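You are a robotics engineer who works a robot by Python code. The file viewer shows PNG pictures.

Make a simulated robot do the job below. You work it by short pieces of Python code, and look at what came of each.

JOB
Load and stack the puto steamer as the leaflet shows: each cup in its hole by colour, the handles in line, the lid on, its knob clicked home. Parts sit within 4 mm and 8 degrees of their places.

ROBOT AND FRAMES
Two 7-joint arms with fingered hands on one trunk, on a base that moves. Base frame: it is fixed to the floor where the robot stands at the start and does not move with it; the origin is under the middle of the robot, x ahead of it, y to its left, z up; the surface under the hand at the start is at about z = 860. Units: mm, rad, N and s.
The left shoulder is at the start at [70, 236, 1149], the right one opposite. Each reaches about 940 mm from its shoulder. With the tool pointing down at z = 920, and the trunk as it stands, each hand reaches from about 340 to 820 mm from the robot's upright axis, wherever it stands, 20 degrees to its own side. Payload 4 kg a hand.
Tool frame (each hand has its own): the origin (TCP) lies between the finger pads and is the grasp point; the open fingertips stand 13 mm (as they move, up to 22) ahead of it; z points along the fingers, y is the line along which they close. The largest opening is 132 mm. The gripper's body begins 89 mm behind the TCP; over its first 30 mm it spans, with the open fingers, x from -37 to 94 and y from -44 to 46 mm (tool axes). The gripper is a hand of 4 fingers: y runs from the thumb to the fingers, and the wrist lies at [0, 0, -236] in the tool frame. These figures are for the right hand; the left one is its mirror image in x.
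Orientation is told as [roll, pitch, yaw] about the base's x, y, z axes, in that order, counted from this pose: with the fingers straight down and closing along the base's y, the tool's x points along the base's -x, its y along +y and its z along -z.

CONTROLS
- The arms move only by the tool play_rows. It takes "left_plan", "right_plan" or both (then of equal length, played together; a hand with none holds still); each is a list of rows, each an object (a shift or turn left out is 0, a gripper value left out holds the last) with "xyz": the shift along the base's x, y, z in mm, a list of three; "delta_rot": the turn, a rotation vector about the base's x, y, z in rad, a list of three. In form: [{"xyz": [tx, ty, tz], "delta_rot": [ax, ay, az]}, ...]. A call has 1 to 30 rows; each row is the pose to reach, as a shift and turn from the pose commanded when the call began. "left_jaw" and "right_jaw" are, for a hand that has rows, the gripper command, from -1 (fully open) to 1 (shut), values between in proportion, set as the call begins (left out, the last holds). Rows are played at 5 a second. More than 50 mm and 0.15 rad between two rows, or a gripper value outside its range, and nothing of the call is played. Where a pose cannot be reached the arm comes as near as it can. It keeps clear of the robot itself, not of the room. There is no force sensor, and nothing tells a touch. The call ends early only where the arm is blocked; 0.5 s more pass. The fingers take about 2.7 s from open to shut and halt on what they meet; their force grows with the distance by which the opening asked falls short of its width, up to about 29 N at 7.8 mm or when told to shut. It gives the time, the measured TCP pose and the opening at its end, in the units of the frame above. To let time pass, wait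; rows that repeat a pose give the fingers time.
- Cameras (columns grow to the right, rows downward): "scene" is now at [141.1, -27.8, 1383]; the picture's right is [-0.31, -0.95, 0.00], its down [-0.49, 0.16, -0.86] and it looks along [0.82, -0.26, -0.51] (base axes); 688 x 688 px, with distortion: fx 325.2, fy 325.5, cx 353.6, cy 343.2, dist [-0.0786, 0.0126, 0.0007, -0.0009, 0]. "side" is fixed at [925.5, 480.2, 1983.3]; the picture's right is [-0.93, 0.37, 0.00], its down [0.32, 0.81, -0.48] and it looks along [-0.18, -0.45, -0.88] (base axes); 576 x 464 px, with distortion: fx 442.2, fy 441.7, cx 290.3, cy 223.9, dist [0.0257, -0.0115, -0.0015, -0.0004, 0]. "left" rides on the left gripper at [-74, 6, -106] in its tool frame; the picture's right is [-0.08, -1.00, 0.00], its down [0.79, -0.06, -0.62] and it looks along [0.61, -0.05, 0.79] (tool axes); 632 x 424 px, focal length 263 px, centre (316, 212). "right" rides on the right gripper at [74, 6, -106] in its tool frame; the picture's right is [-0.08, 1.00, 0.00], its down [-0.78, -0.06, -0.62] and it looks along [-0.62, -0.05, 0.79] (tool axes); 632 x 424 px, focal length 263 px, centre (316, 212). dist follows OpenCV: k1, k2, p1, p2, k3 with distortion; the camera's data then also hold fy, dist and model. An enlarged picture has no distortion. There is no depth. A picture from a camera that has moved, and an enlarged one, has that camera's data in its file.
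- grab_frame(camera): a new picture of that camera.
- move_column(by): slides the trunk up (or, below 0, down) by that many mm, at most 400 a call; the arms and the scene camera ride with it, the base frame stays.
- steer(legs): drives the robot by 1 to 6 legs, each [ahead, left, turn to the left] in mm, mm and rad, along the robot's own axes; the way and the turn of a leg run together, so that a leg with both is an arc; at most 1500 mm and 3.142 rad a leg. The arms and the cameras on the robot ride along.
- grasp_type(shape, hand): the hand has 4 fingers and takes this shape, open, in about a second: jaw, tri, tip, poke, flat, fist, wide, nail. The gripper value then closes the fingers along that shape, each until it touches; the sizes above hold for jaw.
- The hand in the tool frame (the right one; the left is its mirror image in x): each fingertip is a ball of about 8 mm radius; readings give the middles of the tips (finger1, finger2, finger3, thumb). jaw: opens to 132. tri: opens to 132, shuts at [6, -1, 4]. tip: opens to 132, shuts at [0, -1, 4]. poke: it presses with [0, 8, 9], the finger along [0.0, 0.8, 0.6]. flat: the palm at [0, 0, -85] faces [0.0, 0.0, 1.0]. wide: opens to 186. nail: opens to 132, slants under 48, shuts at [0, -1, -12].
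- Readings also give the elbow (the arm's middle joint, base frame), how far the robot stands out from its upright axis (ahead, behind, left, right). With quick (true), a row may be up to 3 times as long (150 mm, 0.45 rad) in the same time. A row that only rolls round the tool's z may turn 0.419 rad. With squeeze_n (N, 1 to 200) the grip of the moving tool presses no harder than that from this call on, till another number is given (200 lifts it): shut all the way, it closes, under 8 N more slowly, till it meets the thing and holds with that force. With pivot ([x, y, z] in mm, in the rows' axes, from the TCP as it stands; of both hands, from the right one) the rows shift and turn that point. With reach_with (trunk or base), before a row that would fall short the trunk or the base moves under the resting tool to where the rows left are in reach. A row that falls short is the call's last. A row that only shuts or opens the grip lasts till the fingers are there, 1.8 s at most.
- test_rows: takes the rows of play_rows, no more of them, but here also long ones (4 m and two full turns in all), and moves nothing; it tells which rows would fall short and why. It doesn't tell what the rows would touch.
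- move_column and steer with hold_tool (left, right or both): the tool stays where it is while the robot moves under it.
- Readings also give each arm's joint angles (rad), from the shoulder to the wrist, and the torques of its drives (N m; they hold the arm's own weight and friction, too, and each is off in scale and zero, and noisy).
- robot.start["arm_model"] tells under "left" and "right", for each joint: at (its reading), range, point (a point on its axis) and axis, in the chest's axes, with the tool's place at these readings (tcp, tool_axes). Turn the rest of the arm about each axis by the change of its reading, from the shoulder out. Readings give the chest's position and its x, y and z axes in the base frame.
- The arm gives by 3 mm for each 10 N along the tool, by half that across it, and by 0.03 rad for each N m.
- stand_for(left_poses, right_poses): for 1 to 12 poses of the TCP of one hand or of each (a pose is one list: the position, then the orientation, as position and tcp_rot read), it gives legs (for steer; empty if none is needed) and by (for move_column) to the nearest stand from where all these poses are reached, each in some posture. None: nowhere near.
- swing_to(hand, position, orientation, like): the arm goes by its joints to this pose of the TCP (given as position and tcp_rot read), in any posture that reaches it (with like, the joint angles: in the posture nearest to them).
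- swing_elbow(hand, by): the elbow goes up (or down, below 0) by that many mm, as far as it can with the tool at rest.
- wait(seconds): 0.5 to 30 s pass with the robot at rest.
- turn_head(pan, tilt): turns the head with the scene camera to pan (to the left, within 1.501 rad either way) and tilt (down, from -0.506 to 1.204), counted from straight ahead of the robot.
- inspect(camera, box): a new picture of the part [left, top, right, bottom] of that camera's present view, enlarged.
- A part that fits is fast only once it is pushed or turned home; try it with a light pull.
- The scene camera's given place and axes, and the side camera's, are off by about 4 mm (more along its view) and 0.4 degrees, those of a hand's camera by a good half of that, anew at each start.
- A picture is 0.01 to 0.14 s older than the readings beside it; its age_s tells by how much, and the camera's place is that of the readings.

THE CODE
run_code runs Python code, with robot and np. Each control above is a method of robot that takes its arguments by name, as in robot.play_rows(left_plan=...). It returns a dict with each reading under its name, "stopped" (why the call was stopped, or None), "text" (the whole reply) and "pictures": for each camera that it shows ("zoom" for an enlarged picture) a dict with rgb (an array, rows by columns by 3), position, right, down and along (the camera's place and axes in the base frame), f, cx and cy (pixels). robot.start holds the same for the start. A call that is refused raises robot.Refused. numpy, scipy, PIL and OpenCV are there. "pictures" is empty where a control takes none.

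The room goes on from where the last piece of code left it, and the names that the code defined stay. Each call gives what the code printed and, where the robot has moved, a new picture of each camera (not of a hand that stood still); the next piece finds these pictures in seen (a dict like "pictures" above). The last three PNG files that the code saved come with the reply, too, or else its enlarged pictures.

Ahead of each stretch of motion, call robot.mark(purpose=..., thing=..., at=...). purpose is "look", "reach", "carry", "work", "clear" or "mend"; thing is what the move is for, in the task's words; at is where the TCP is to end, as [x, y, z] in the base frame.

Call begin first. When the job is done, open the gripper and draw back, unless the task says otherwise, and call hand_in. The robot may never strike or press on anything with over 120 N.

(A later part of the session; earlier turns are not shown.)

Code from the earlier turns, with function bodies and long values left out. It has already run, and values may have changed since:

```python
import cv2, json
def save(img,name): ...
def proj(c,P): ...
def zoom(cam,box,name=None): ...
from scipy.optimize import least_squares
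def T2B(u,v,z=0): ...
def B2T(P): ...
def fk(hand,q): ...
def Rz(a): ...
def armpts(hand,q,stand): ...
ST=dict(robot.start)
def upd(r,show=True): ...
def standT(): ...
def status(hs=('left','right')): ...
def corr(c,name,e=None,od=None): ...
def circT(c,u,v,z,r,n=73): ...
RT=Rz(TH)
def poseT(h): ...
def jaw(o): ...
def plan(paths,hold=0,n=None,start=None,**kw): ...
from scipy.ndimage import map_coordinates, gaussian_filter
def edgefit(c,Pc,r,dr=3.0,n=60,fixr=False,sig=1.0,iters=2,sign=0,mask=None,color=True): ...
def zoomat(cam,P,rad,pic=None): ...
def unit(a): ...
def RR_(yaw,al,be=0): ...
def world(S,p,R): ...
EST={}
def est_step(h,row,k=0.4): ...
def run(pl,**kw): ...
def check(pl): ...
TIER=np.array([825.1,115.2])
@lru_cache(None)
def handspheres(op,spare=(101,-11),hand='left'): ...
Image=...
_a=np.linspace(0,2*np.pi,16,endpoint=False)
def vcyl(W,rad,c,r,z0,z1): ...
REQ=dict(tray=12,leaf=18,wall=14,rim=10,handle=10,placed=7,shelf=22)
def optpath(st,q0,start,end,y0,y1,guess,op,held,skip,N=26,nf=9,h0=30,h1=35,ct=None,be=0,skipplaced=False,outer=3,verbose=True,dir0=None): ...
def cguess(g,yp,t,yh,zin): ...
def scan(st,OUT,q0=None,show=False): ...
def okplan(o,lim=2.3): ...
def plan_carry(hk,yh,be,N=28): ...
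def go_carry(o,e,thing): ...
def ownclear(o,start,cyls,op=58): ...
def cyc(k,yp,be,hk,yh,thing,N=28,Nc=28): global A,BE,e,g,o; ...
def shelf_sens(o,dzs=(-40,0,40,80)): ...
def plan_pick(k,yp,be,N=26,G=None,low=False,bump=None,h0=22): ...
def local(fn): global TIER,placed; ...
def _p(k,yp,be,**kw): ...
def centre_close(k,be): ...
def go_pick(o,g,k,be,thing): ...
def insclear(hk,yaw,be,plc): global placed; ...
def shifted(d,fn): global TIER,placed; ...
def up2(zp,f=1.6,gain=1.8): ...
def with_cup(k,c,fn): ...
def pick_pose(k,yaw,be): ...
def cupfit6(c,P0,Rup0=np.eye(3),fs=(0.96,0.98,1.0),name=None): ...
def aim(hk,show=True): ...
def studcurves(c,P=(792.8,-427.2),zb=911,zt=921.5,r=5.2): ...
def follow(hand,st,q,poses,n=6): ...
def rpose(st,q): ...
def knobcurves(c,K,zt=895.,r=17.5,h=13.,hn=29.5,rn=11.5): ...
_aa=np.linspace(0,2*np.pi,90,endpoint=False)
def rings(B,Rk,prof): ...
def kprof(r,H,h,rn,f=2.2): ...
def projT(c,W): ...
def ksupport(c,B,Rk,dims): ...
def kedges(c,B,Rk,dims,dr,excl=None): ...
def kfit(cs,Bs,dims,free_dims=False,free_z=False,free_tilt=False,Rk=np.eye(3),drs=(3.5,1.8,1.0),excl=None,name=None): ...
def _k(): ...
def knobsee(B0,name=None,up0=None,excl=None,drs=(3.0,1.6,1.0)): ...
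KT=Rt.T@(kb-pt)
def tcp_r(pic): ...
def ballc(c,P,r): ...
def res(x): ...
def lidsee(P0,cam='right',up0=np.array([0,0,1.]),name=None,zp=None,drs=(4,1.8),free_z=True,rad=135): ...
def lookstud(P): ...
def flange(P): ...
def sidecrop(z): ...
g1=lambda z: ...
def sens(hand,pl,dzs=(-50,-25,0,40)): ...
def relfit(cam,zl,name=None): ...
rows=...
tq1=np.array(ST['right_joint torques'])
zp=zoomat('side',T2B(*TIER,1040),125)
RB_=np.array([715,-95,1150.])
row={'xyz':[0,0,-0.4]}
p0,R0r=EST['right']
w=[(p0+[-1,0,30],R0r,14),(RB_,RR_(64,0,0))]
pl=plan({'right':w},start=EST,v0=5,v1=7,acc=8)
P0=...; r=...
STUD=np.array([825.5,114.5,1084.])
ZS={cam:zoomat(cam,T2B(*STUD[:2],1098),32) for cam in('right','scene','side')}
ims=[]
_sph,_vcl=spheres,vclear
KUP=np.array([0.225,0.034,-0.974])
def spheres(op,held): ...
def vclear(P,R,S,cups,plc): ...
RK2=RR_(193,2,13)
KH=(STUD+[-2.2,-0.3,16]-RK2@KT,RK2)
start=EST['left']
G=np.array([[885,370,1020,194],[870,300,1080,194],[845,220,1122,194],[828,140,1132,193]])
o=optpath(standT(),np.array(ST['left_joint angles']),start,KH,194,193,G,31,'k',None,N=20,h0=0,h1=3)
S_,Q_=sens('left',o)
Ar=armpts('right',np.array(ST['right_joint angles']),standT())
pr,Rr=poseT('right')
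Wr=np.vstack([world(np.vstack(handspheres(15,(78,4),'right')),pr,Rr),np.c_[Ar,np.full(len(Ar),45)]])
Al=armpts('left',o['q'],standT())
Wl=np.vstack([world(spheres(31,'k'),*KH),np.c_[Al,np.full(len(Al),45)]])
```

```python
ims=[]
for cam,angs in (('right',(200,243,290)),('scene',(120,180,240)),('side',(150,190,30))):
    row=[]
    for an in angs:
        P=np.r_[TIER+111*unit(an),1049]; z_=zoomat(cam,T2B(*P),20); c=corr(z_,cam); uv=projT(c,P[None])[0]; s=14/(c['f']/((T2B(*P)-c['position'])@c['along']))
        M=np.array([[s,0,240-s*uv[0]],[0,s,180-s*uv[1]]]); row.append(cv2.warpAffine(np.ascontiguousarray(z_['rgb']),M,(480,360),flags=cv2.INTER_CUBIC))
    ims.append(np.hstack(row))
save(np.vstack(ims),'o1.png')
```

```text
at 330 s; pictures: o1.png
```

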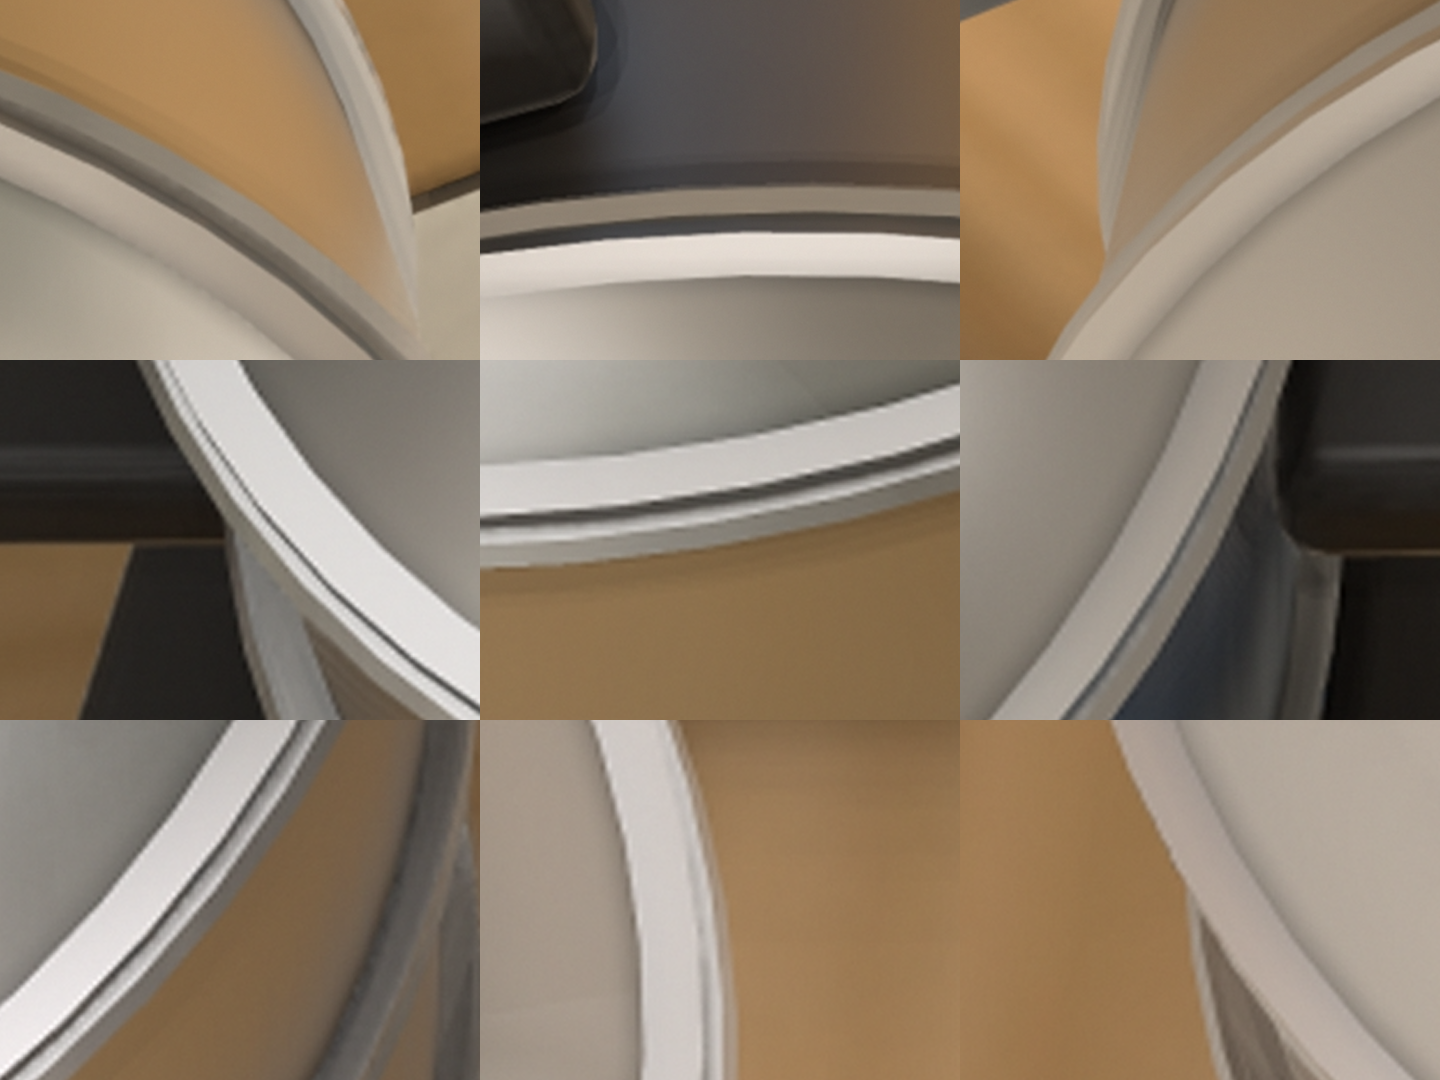

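```python
STUD=np.array([826.2,114.4,1085.5]); KH=(STUD+[-2.4,-0.3,16.5]-RK2@KT,RK2); REQ.update(shelf=32,rim=15)
o=optpath(standT(),np.array(ST['left_joint angles']),EST['left'],KH,194,193,G,31,'k',None,N=20,h0=0,h1=3); print(o['X'].round(0)[::2].tolist()); S_,Q_=sens('left',o); print(S_.min(0))
if okplan(o) and S_.min()>14:
    robot.mark(purpose='carry',thing='knob',at=T2B(*(KH[0]-[0,0,16])).round().tolist())
    r=run(o); status(); print(r['stopped'],ST['left_fingertips'])
    p_,R__=poseT('left'); kb,kup,pt,Rt=knobsee(p_+R__@KT,'o1.png')
    ZK={cam:zoomat(cam,T2B(*STUD[:2],1106),32) for cam in('right','scene','side')}
    save(ZK['right']['rgb'],'o2.png'); save(np.hstack([ZK['scene']['rgb'],cv2.resize(ZK['side']['rgb'],(854,688))]),'o3.png')
```

```text
leaf 20.0 rim 15.4 handle 14.0 placed 7.2 shelf 37.1 err 0.0 jm 0.90 vmax 26.3 wmax 0.6 amax 6.0
[[886.0, 412.0, 978.0, 193.0], [885.0, 406.0, 991.0, 194.0], [882.0, 391.0, 1016.0, 195.0], [877.0, 365.0, 1045.0, 196.0], [869.0, 328.0, 1072.0, 197.0], [859.0, 283.0, 1095.0, 196.0], [848.0, 235.0, 1114.0, 196.0], [838.0, 189.0, 1128.0, 195.0], [830.0, 150.0, 1135.0, 194.0], [824.0, 122.0, 1134.0, 193.0], [822.0, 112.0, 1127.0, 193.0]]
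[25.7 30.8 37.2 47.7]
   test: every row is in reach
t 334.9 stand u 178 v 70 h 5.0 chest 1404
  left [ 820.8  112.9 1129.3] rpyT [   2.2   13.3 -166.5] open 30.4 q [1.86, 0.02, -1.96, 1.24, -1.21, 0.18, 1.38] elb [ 564.  319. 1492.] leaf 297 shelf 120 wall 314
  right [ 714.5  -98.2 1149.3] rpyT [ 0.2 -0.1 64. ] open 15.0 q [2.08, 0.66, -2.1, 1.86, -1.27, 0.32, 0.11] elb [ 547. -325. 1531.] leaf 471 shelf 159 wall 263
None [[-22.6, 78.9, 4.2], [0.1, 21.5, 4.0], [22.4, 78.1, 4.0], [0.7, -23.7, 3.2]]
  knob foot [ 824.3  115.3 1103.3] up [0.009, 0.007, 1.0] q 1.00 [80] in tool [-3.  -2.3 25.5] [0.24, 0.03, -0.97]
at 335 s; pictures: scene, left, side, o1.png, o2.png, o3.png
```

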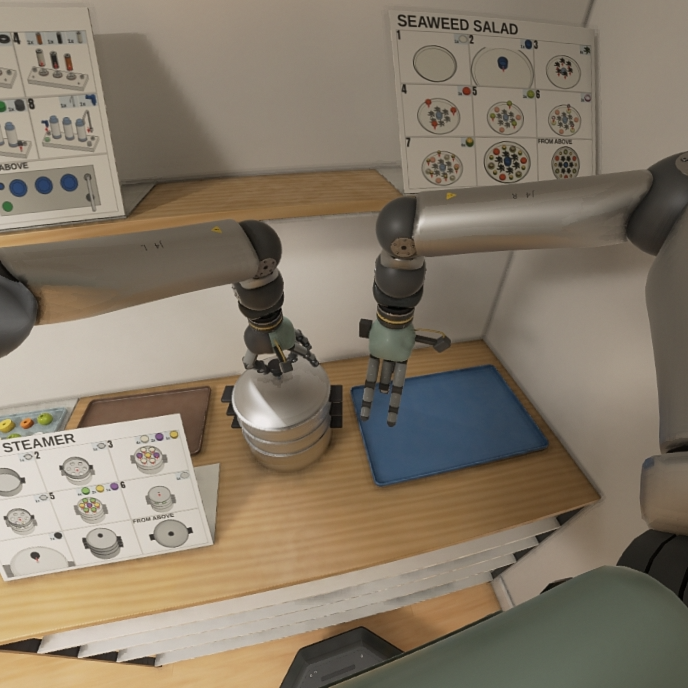

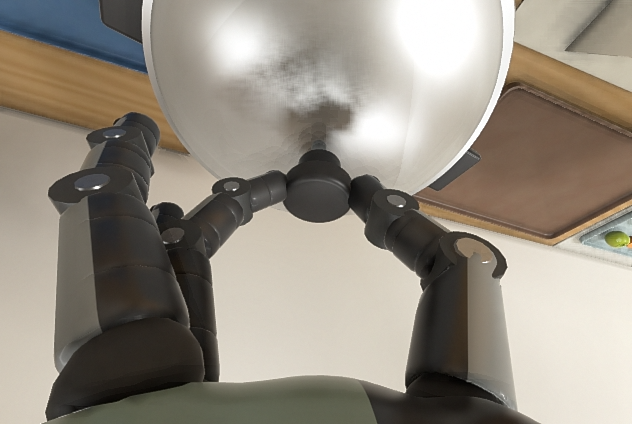

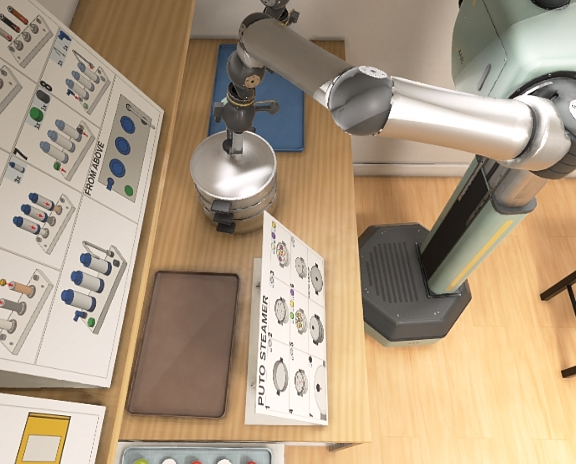

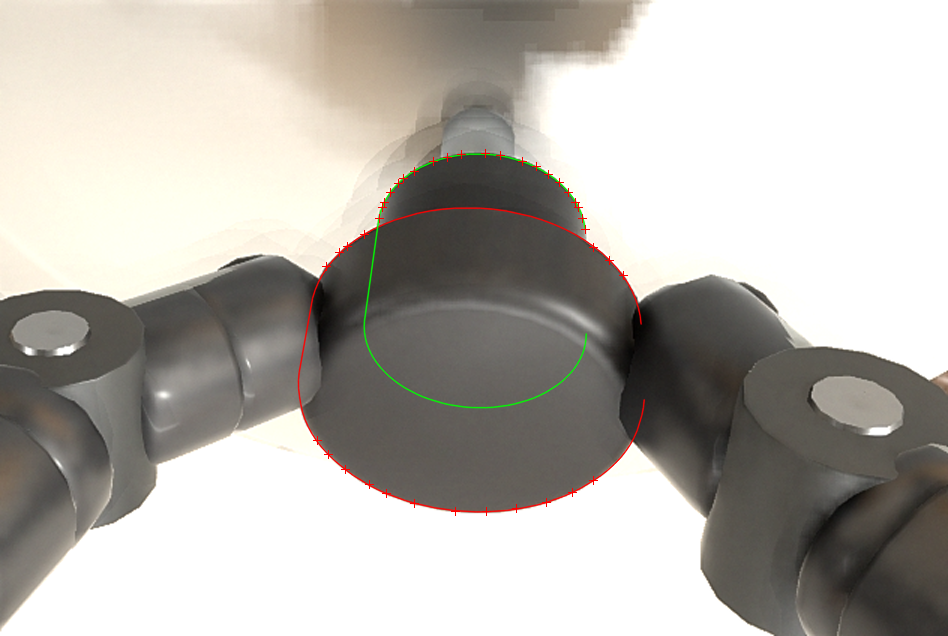

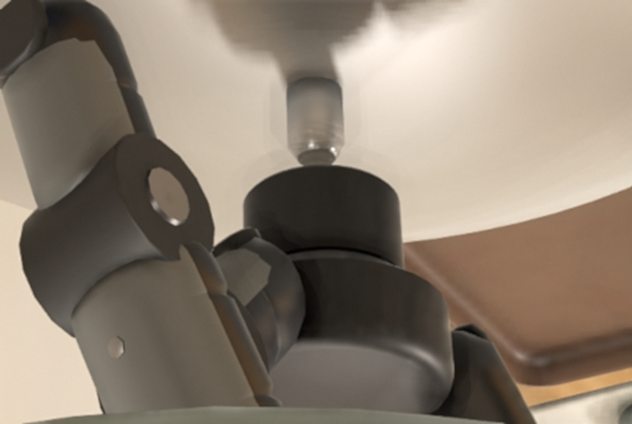

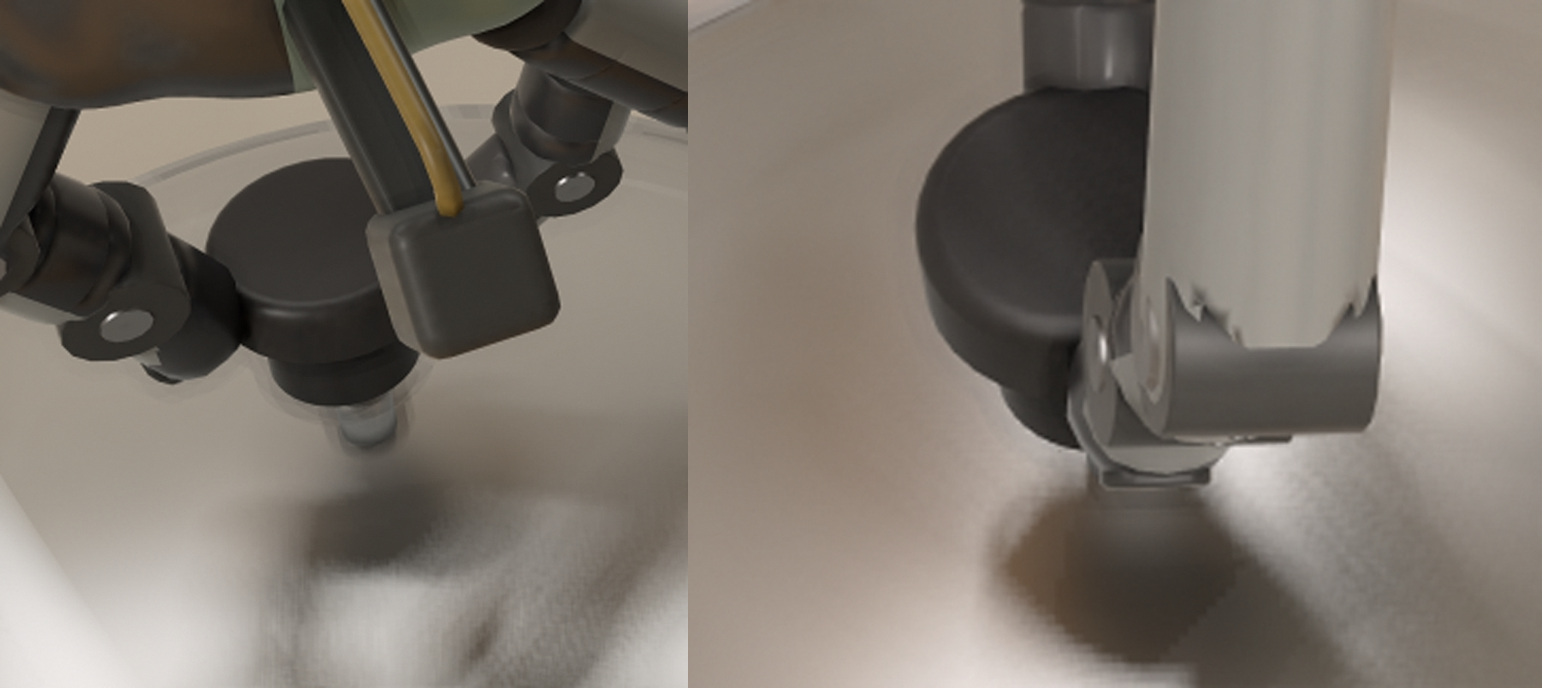

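```python
def arcfit(c,P,r,dr,w=1.45,sig=0.8,sign=0):
    o_=B2T(c['position']); az=np.arctan2(*(RT@np.r_[o_[:2]-P[:2],0])[1::-1]); m=lambda a:np.abs((a-az+np.pi)%(2*np.pi)-np.pi)<w
    Pc,r_,q,rms,pts=edgefit(c,T2B(*P),r,dr=dr,fixr=True,sig=sig,n=90,mask=m,sign=sign,iters=3); return B2T(Pc),q,pts
def kstud(guessK,guessS,name='o1.png',drK=2.2,drS=1.6):
    rays=[]; ims=[]
    for cam in ('left','right','scene'):
        z_=zoomat(cam,T2B(*(0.5*(np.array(guessK[cam])+guessS[cam])+[0,0,3])),24); c=corr(z_,cam); o_=B2T(c['position'])
        Kc,qk,pk=arcfit(c,np.array(guessK[cam],float),11.9,drK,sign=1); Sc,qs,ps=arcfit(c,np.array(guessS[cam],float),4.5,drS); rays.append((o_,Kc,Sc)); print(cam,'foot',Kc,'%.2f'%qk,'stud',Sc,'%.2f'%qs)
        uv=projT(c,(0.5*(Kc+Sc))[None])[0]; s=14/(c['f']/((T2B(*Sc)-c['position'])@c['along'])); M=np.array([[s,0,250-s*uv[0]],[0,s,250-s*uv[1]]]); im=cv2.warpAffine(np.clip(c['rgb']*1.5,0,255).astype(np.uint8),M,(500,500),flags=cv2.INTER_CUBIC)
        for cu in (circT(c,*Kc,11.9),circT(c,*Sc,4.5)): cv2.polylines(im,[np.round((np.array(cu)*s+M[:,2])*16).astype(np.int32)],False,(255,0,0),1,cv2.LINE_AA,4)
        ims.append(im)
    save(np.hstack(ims),name)
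    def res(d):
        r=[]
        for o_,Kc,Sc in rays:
            a=(Kc-o_)/np.linalg.norm(Kc-o_); e=Sc+d-Kc; r+=list(e-a*(a@e))
        return r
    s=least_squares(res,[0,0,16.]); print('foot - stud base',s.x,'res',np.round(s.fun,2).tolist()); return s.x,rays
gK_={'left':kb,'right':(828,117,1104),'scene':(827,117,1104)}; gS_={'left':(823.8,114.1,1085.5),'right':(828.5,116.5,1086.5),'scene':(828,114.4,1086)}
dd,rays=kstud(gK_,gS_,drK=3,drS=2)
```

```text
left foot [ 824.5  115.4 1103.3] 1.00 stud [ 825.3  114.6 1085.5] 0.44
right foot [ 825.9  116.2 1104. ] 0.95 stud [ 827.1  117.2 1086.5] 0.46
scene foot [ 826.8  115.1 1104. ] 0.85 stud [ 827.1  113.8 1086. ] 0.44
foot - stud base [ 0.3  1.2 16.6] res [0.07, 0.12, 0.08, 0.34, 0.01, 0.33, -0.41, -0.13, -0.42]
at 335 s; pictures: o1.png
```

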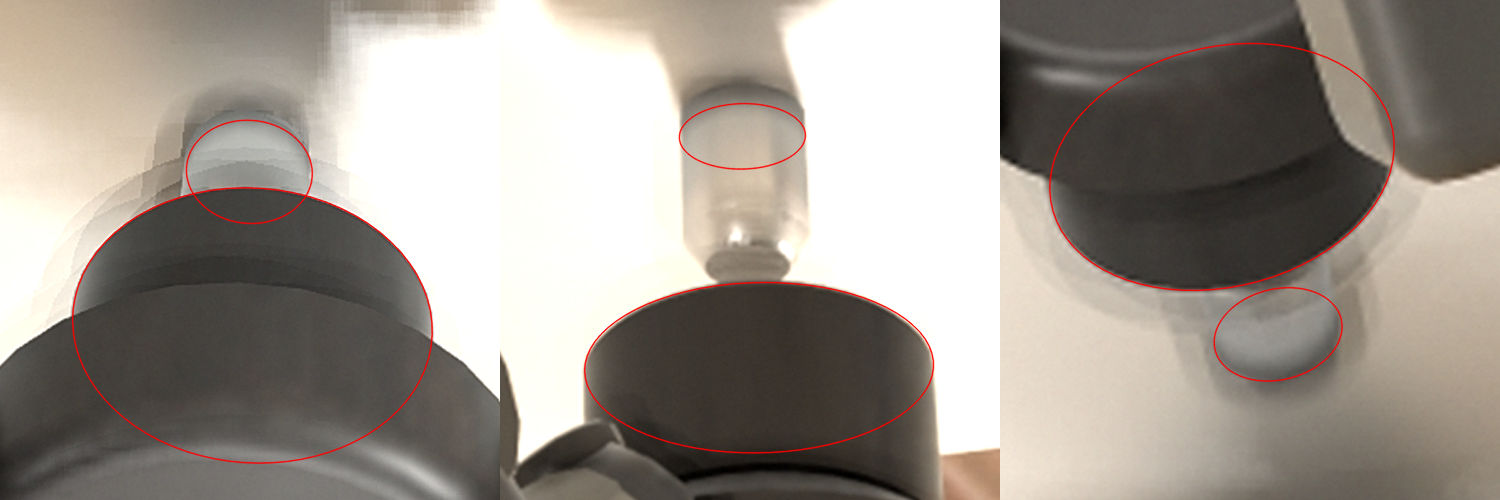

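```python
rows=[{'xyz':(RT@np.array([0.05*f,-1.27*f,z])).round(2).tolist()} for f,z in ((1,-1.5),(1,-4.5),(1,-7.5),(1,-10.5),(1,-13),(1,-14.7))]
tqL=np.array(ST['left_joint torques'])
r=upd(robot.play_rows(left_plan=rows)); est_step('left',rows[-1]); status(('left',)); print(r['stopped'],ST['left_fingertips'],np.array(ST['left_joint torques'])-tqL)
p_,R__=poseT('left'); kb,kup,pt,Rt=knobsee(p_+R__@KT,'o1.png')
BOXK=None
def knobpic(name='o2.png'):
    global BOXK
    if BOXK is None:
        pic=robot.grab_frame(camera='right')['pictures']['right']; uv=proj(corr(pic,'right'),T2B(827.3,117,1098))[0]; BOXK=[int(uv[0]-39),int(uv[1]-26),int(uv[0]+39),int(uv[1]+26)]
    z_=zoom('right',BOXK); im=np.clip((z_['rgb']/255.)**0.75*255,0,255).astype(np.uint8); save(cv2.resize(im[::-1,::-1],None,fx=2,fy=2,interpolation=cv2.INTER_CUBIC),name); return z_
KP1=knobpic()
```

```text
t 336.4 stand u 178 v 71 h 5.0 chest 1404
  left [ 821.3  111.4 1112.7] rpyT [   2.2   13.3 -166.5] open 30.4 q [1.83, 0.01, -1.97, 1.23, -1.19, 0.15, 1.38] elb [ 567.  318. 1483.] leaf 286 shelf 125 wall 314
None [[-22.6, 78.9, 4.2], [0.1, 21.5, 4.0], [22.4, 78.1, 4.0], [0.7, -23.7, 3.2]] [-1.4  0.6 -0.6  0.5  0.  -0.  -0. ]
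  knob foot [ 824.5  114.1 1088.5] up [0.012, 0.006, 1.0] q 0.99 [79] in tool [-3.2 -2.3 25.3] [0.244, 0.031, -0.969]
at 336 s; pictures: scene, left, side, o1.png, o2.png
```

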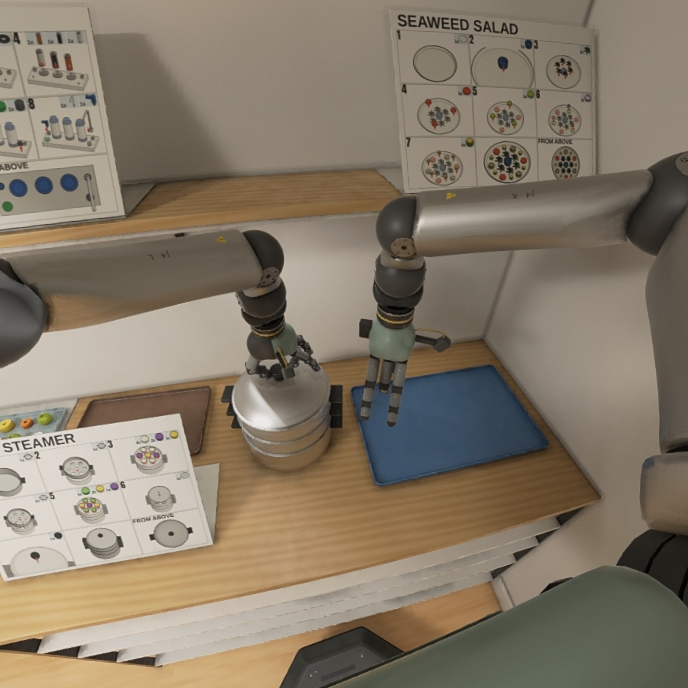

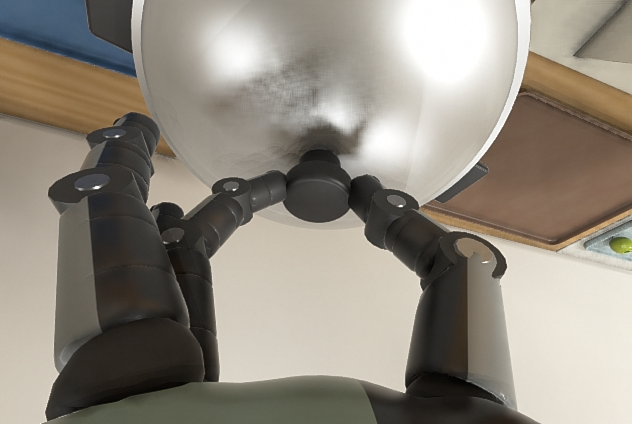

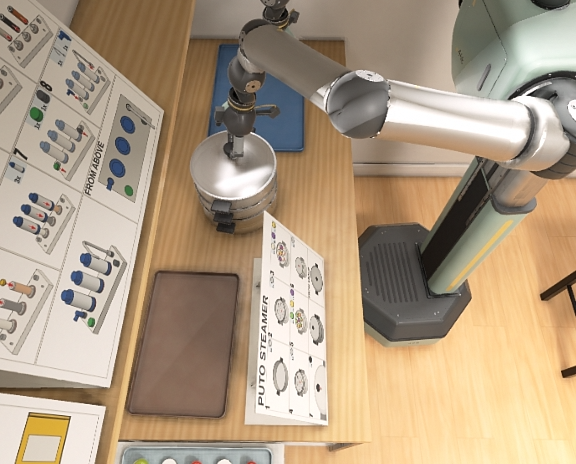

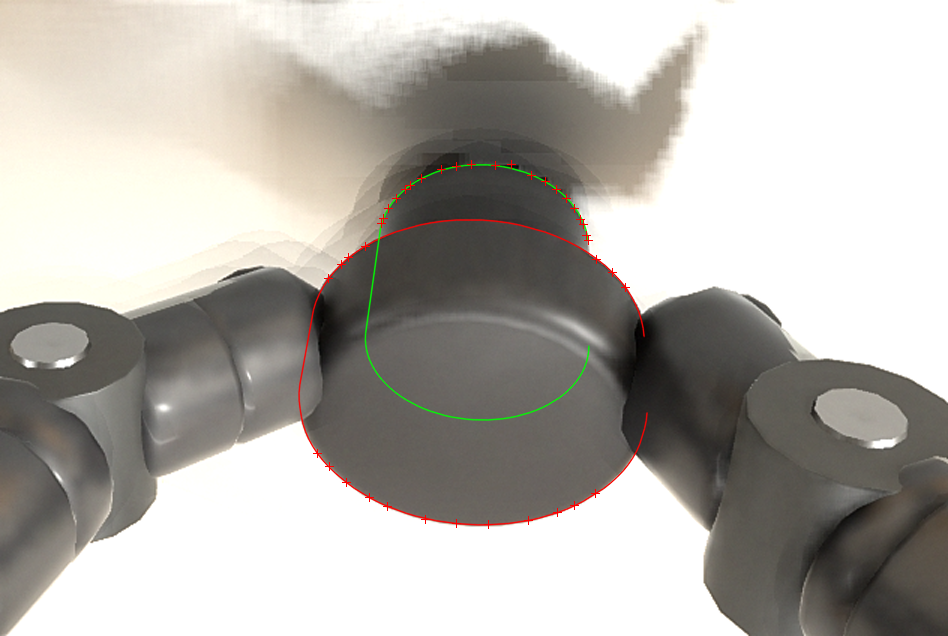

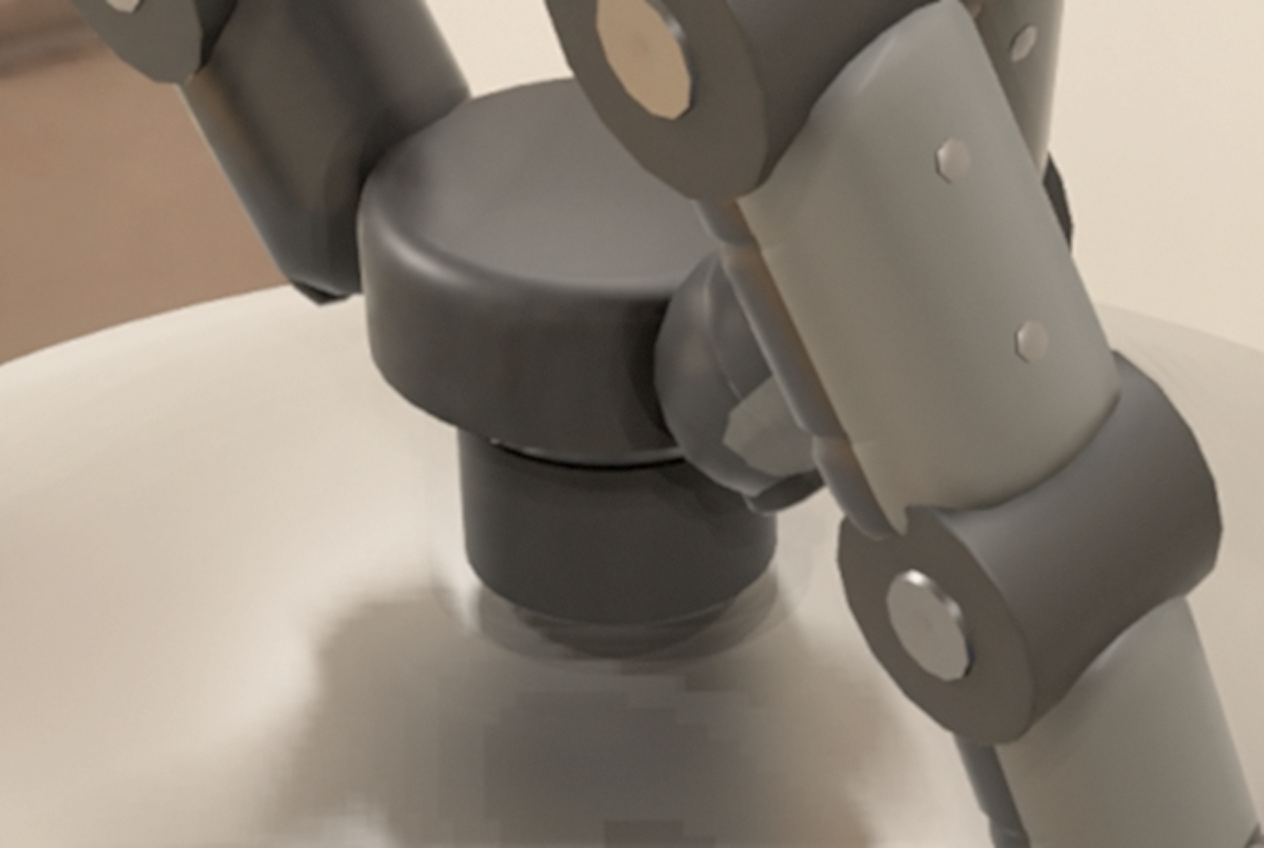

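```python
robot.mark(purpose='work',thing='knob',at=T2B(*(EST['left'][0]-[0,0,3])).round().tolist())
def jacF(hand,tq):
    q=np.array(ST[hand+'_joint angles']); t,R,pts,axs=fk(hand,q); J=np.array([np.cross(axs[i],t-pts[i])/1000 for i in range(7)]); F=np.linalg.lstsq(J,tq,rcond=None)[0]; return Rz(standT()[2])@F
rows=[{'xyz':[0,0,z]} for z in (-2.5,-5,-7.5,-9.5,-11,-11)]
r=upd(robot.play_rows(left_plan=rows)); status(('left',)); dq=np.array(ST['left_joint torques'])-tqL; print(r['stopped'],ST['left_fingertips'],dq,'force',jacF('left',dq))
p_,R__=poseT('left'); kb,kup,pt,Rt=knobsee(p_+R__@KT,'o1.png'); KP2=knobpic()
def footy(z_):
    g=gaussian_filter(z_['rgb'].astype(float).mean(2),1.0)[::-1,::-1]; col=g[:,300:320].mean(1); d=np.diff(col); dome=g[:,100:120].mean(1); dd=np.diff(dome)
    left=g[:,236:246].mean(1); dl=np.diff(left)
    return dict(foot=250+int(d[250:380].argmax()),footL=250+int(dl[250:380].argmax()),head=150+int(np.diff(g[:,195:201].mean(1))[150:260].argmax()),dome=110+int(dd[110:200].argmax()))
print(footy(KP1),footy(KP2),'px/mm',KP1['f']/330)
```

```text
t 337.8 stand u 178 v 71 h 5.0 chest 1403
  left [ 820.6  111.6 1109.8] rpyT [   2.2   13.6 -166.5] open 30.5 q [1.82, 0.01, -1.98, 1.22, -1.19, 0.14, 1.38] elb [ 563.  318. 1478.] leaf 281 shelf 130 wall 317
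None [[-22.6, 78.9, 4.2], [0.1, 21.5, 4.0], [22.4, 78.1, 4.0], [0.7, -23.7, 3.2]] [-15.4  -2.   -4.9   3.7   0.    1.1   0. ] force [  1.6  -2.3 -26.7]
  knob foot [ 822.5  114.5 1084.9] up [0.019, 0.008, 1.0] q 0.96 [81] in tool [-3.2 -2.2 24.2] [0.256, 0.032, -0.966]
{'foot': 329, 'footL': 287, 'head': 195, 'dome': 149} {'foot': 250, 'footL': 303, 'head': 201, 'dome': 151} px/mm 6.448787878787878
at 338 s; pictures: scene, left, side, o1.png, o2.png
```

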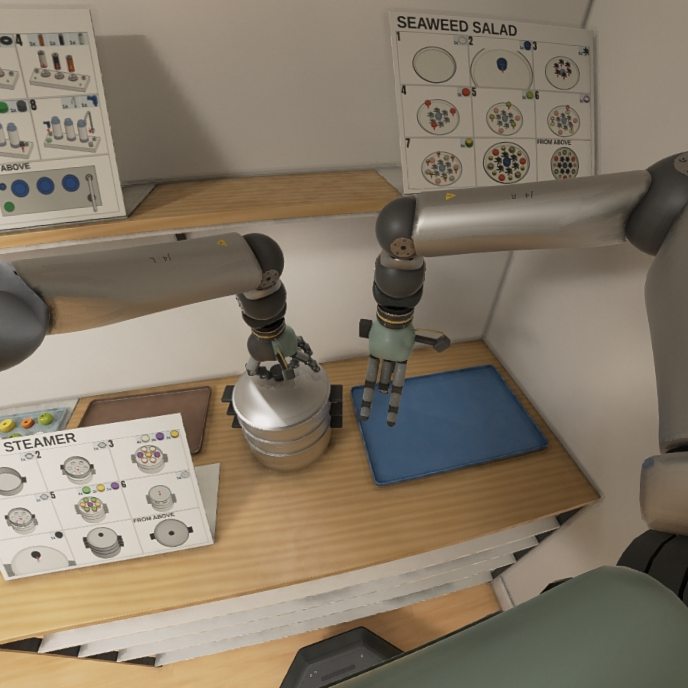

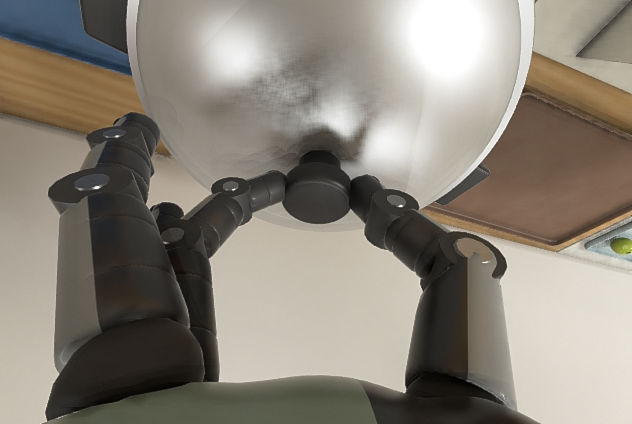

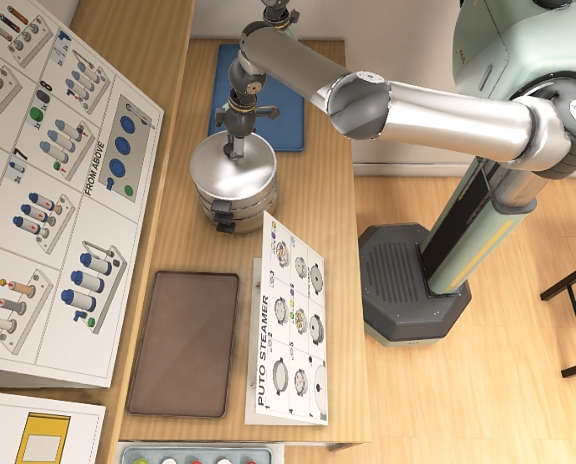

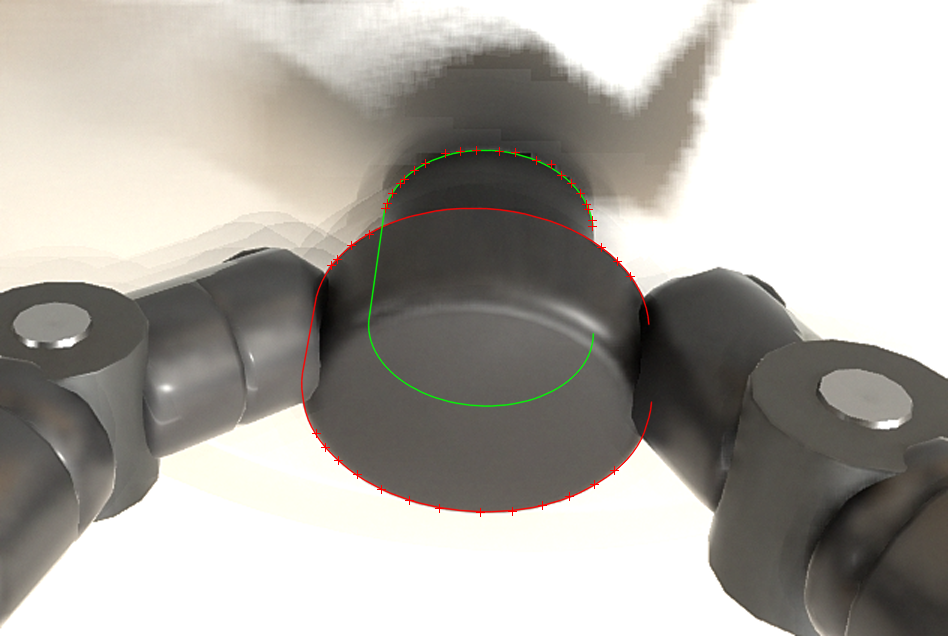

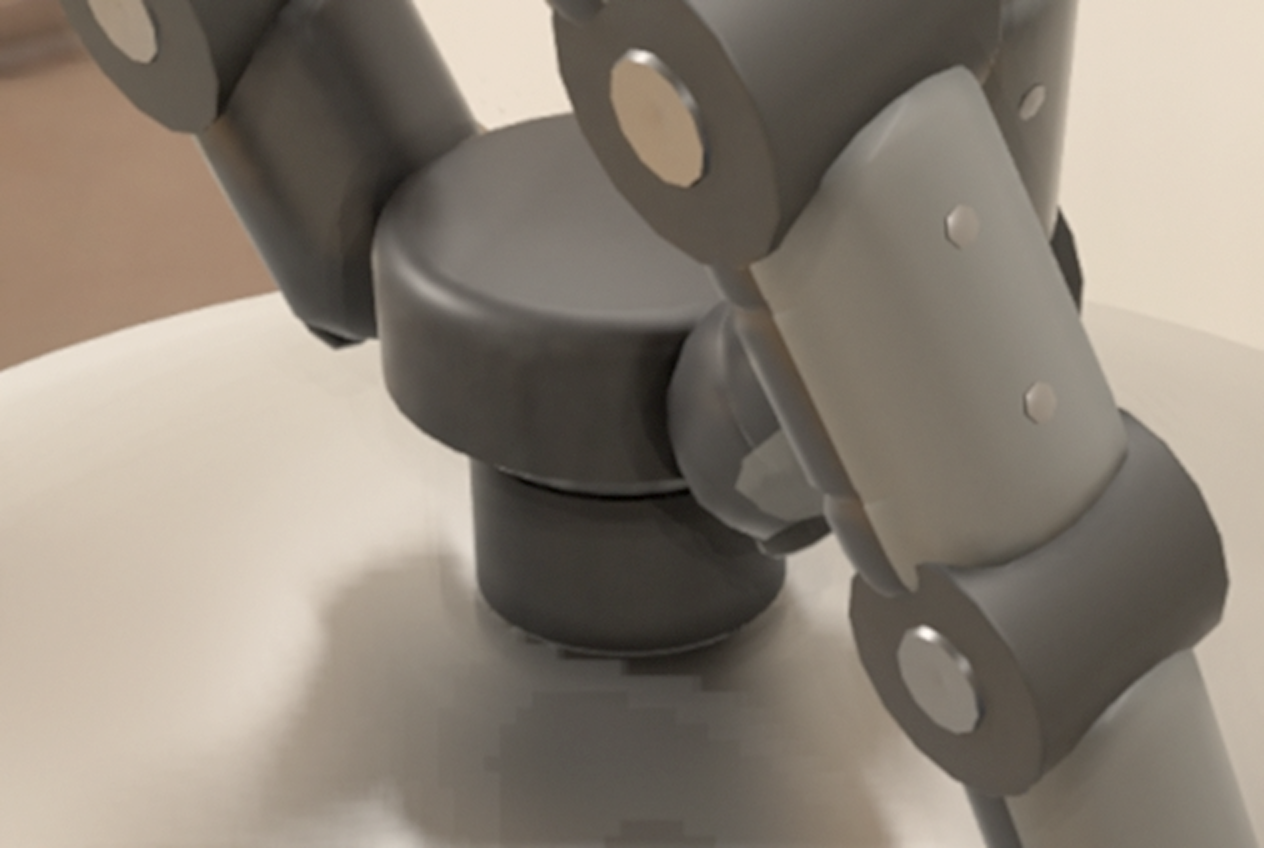

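```python
def rimpic():
    pic=robot.grab_frame(camera='right')['pictures']['right']
    return zoom('right',[286,222,364,274])
RP0=rimpic()
rows=[{'xyz':[0,0,z]} for z in (4,7.5,9.5,11.3)]
r=upd(robot.play_rows(left_plan=rows)); status(('left',)); dq=np.array(ST['left_joint torques'])-tqL; print(r['stopped'],dq,'force',jacF('left',dq))
p_,R__=poseT('left'); kb,kup,pt,Rt=knobsee(p_+R__@KT); KP3=knobpic(); RP1=rimpic(); print(footy(KP3))
save(np.vstack([RP0['rgb'][::-1,::-1],RP1['rgb'][::-1,::-1]]),'o1.png')
```

```text
t 339.0 stand u 178 v 70 h 5.0 chest 1402
  left [ 820.1  110.4 1112.7] rpyT [   2.1   13.2 -166.6] open 30.2 q [1.83, 0.01, -1.97, 1.23, -1.2, 0.15, 1.38] elb [ 567.  319. 1479.] leaf 284 shelf 126 wall 314
None [ 1.5  0.9  0.5 -0.4 -0.1 -0.1  0.1] force [-0.2  1.   2.9]
  knob foot [ 822.5  114.8 1085.8] up [0.025, 0.009, 1.0] q 0.92 [77] in tool [-3.3 -2.3 25.4] [0.252, 0.031, -0.967]
{'foot': 329, 'footL': 304, 'head': 206, 'dome': 144}
at 339 s; pictures: scene, side, o2.png, o1.png
```

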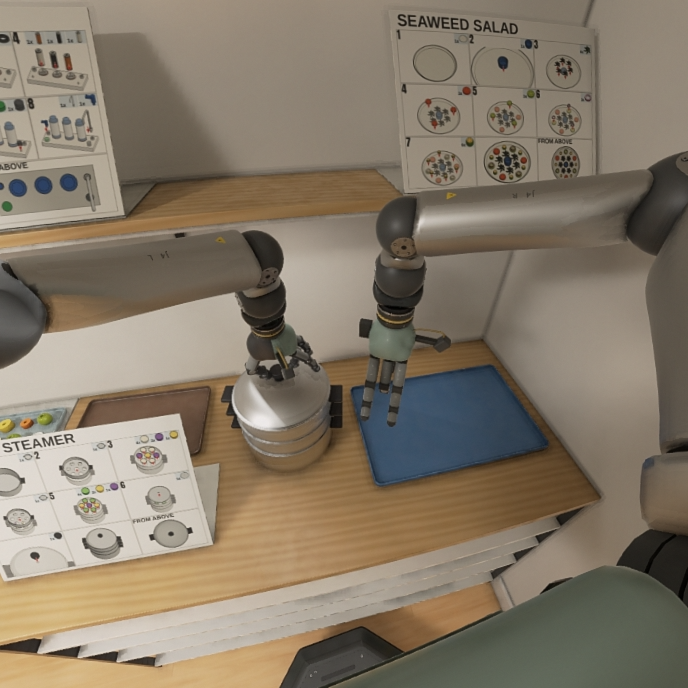

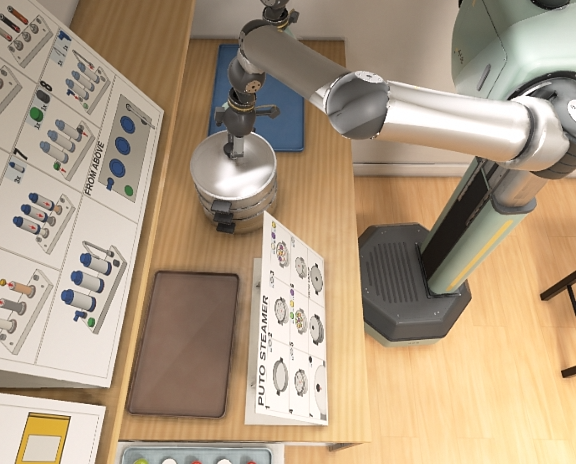

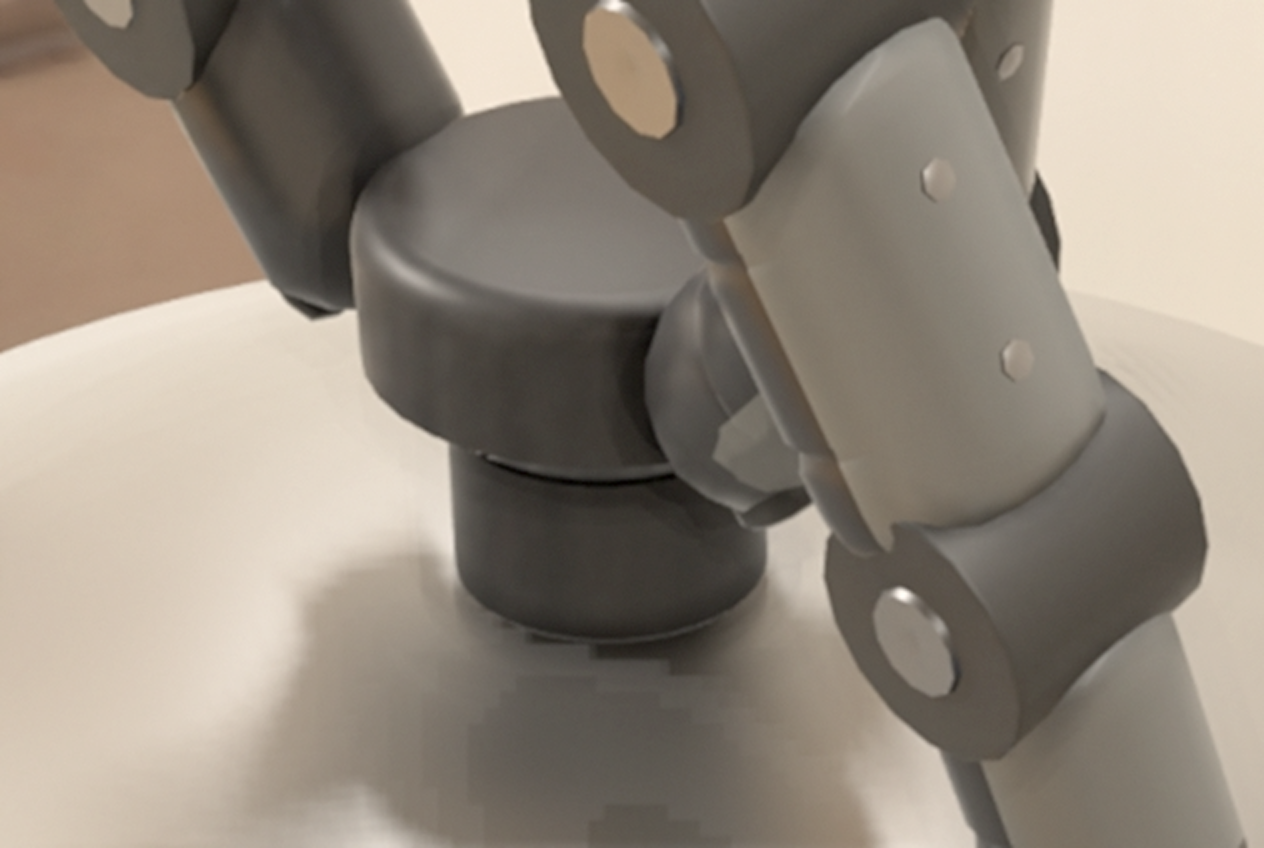

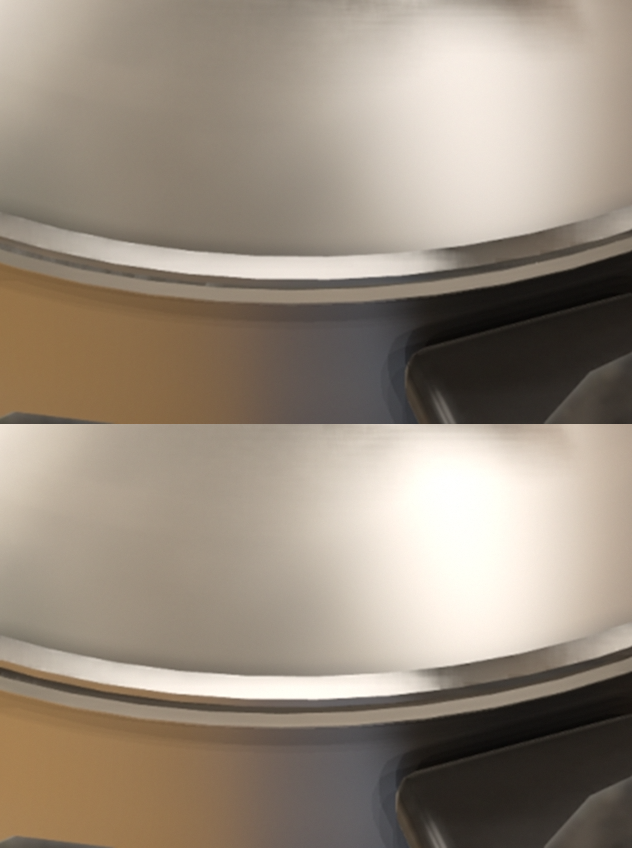

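```python
def normimg(z_,x0,y0,s=2200,n=(700,520)):
    k=s/z_['f']; M=np.array([[k,0,n[0]/2-k*z_['cx']-s*x0],[0,k,n[1]/2-k*z_['cy']-s*y0]]); return cv2.warpAffine(np.ascontiguousarray(z_['rgb']),M,n,flags=cv2.INTER_CUBIC)[::-1,::-1].copy()
x0=(316-KP3['cx'])/KP3['f']; y0=(212-KP3['cy'])/KP3['f']; print(x0,y0,[np.round(z_['along'],3) for z_ in (ZS['right'],ZK['right'],KP1,KP3)])
IM=[normimg(z_,x0,y0) for z_ in (ZS['right'],ZK['right'],KP1,KP2,KP3)]
def edge_y(im,x,ya,yb,sgn,w=6):
    g=gaussian_filter(im.astype(float).mean(2),0.8)[:,x-w:x+w].mean(1); d=sgn*np.diff(g)[ya:yb]; j=d.argmax(); j=min(max(j,1),len(d)-2); return ya+j+0.5+0.5*(d[j-1]-d[j+1])/(d[j-1]-2*d[j]+d[j+1])
for i,im in enumerate(IM): print(i,'dome',[round(edge_y(im,x,150,260,1),1) for x in (60,100,130)])
c=corr(ZS['right'],'right'); S0=np.array([827.3,116.6,1086.0])
def near_y(P,r):
    uv=projT(c,P+np.c_[r*np.cos(_aa),r*np.sin(_aa),0*_aa]); return 519-(260+2200*((uv[:,1].min()-c['cy'])/c['f']-y0))
print('model: stud near edge',near_y(S0,4.5),'seated foot',near_y(S0,11.9),'per mm',near_y(S0,11.9)-near_y(S0+[0,0,1],11.9))
out=np.hstack([np.clip((im[200:460,250:450]/255.)**0.7*255,0,255).astype(np.uint8) for im in IM]); out=cv2.resize(out,None,fx=2,fy=2,interpolation=cv2.INTER_CUBIC)
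for y in range(340,400,10): cv2.line(out,(0,(y-200)*2),(25,(y-200)*2),(255,0,0),1); cv2.putText(out,str(y),(28,(y-200)*2+4),0,0.4,(255,0,0))
save(out,'o1.png')
```

```text
0.03425590902683145 0.4568864245101264 [array([ 0.5,  0.4, -0.8]), array([ 0.5,  0.4, -0.8]), array([ 0.5,  0.4, -0.8]), array([ 0.5,  0.4, -0.8])]
0 dome [np.float64(213.8), np.float64(201.5), np.float64(193.9)]
1 dome [np.float64(216.5), np.float64(204.5), np.float64(196.8)]
2 dome [np.float64(216.3), np.float64(204.5), np.float64(196.8)]
3 dome [np.float64(219.4), np.float64(207.2), np.float64(199.3)]
4 dome [np.float64(210.5), np.float64(198.9), np.float64(191.4)]
model: stud near edge 356.33466189739283 seated foot 383.1266709054572 per mm 6.387147289612244
at 339 s; pictures: o1.png
```

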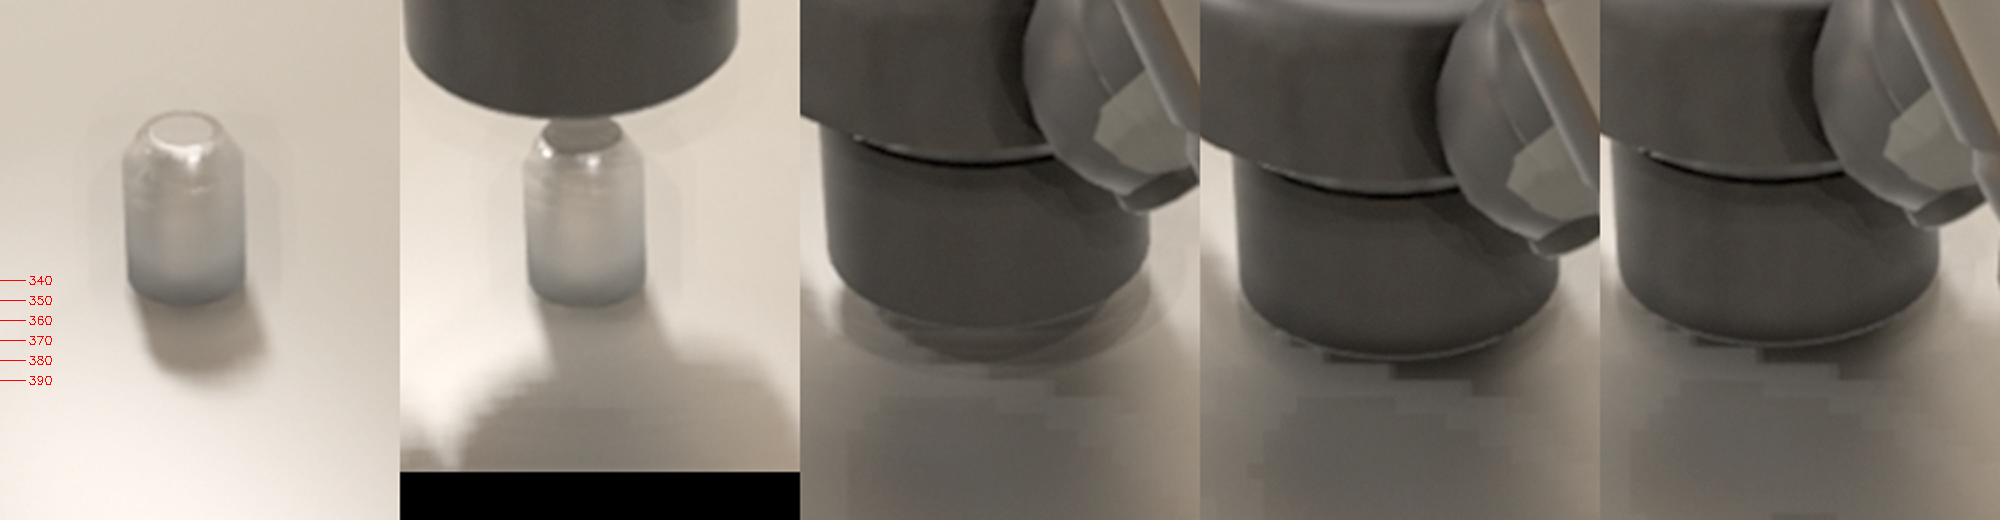

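```python
r=upd(robot.play_rows(left_plan=[{'xyz':[0,0,1.5]},{'xyz':[0,0,2.5]}])); status(('left',)); dq=np.array(ST['left_joint torques'])-tqL; print(r['stopped'],'force',jacF('left',dq))
KP4=knobpic(); RP2=rimpic(); im=normimg(KP4,x0,y0); print('dome',[round(edge_y(im,x,150,260,1),1) for x in (60,100,130)])
out=np.hstack([np.clip((i_[200:460,250:450]/255.)**0.7*255,0,255).astype(np.uint8) for i_ in (IM[3],IM[4],im)]); out=cv2.resize(out,None,fx=2,fy=2,interpolation=cv2.INTER_CUBIC); save(out,'o2.png')
zs=zoomat('scene',T2B(*TIER,1050),125); save(zs['rgb'],'o3.png'); save(np.vstack([RP1['rgb'][::-1,::-1][180:380],RP2['rgb'][::-1,::-1][180:380]]),'o1.png')
```

```text
t 339.7 stand u 178 v 71 h 5.0 chest 1402
  left [ 819.7  109.8 1114.8] rpyT [   2.1   13.2 -166.5] open 30.2 q [1.83, 0.01, -1.96, 1.23, -1.2, 0.15, 1.38] elb [ 566.  319. 1481.] leaf 286 shelf 126 wall 315
None force [ 0.9 -0.2  2.1]
dome [np.float64(197.3), np.float64(185.9), np.float64(178.7)]
at 340 s; pictures: scene, side, o2.png, o3.png, o1.png
```

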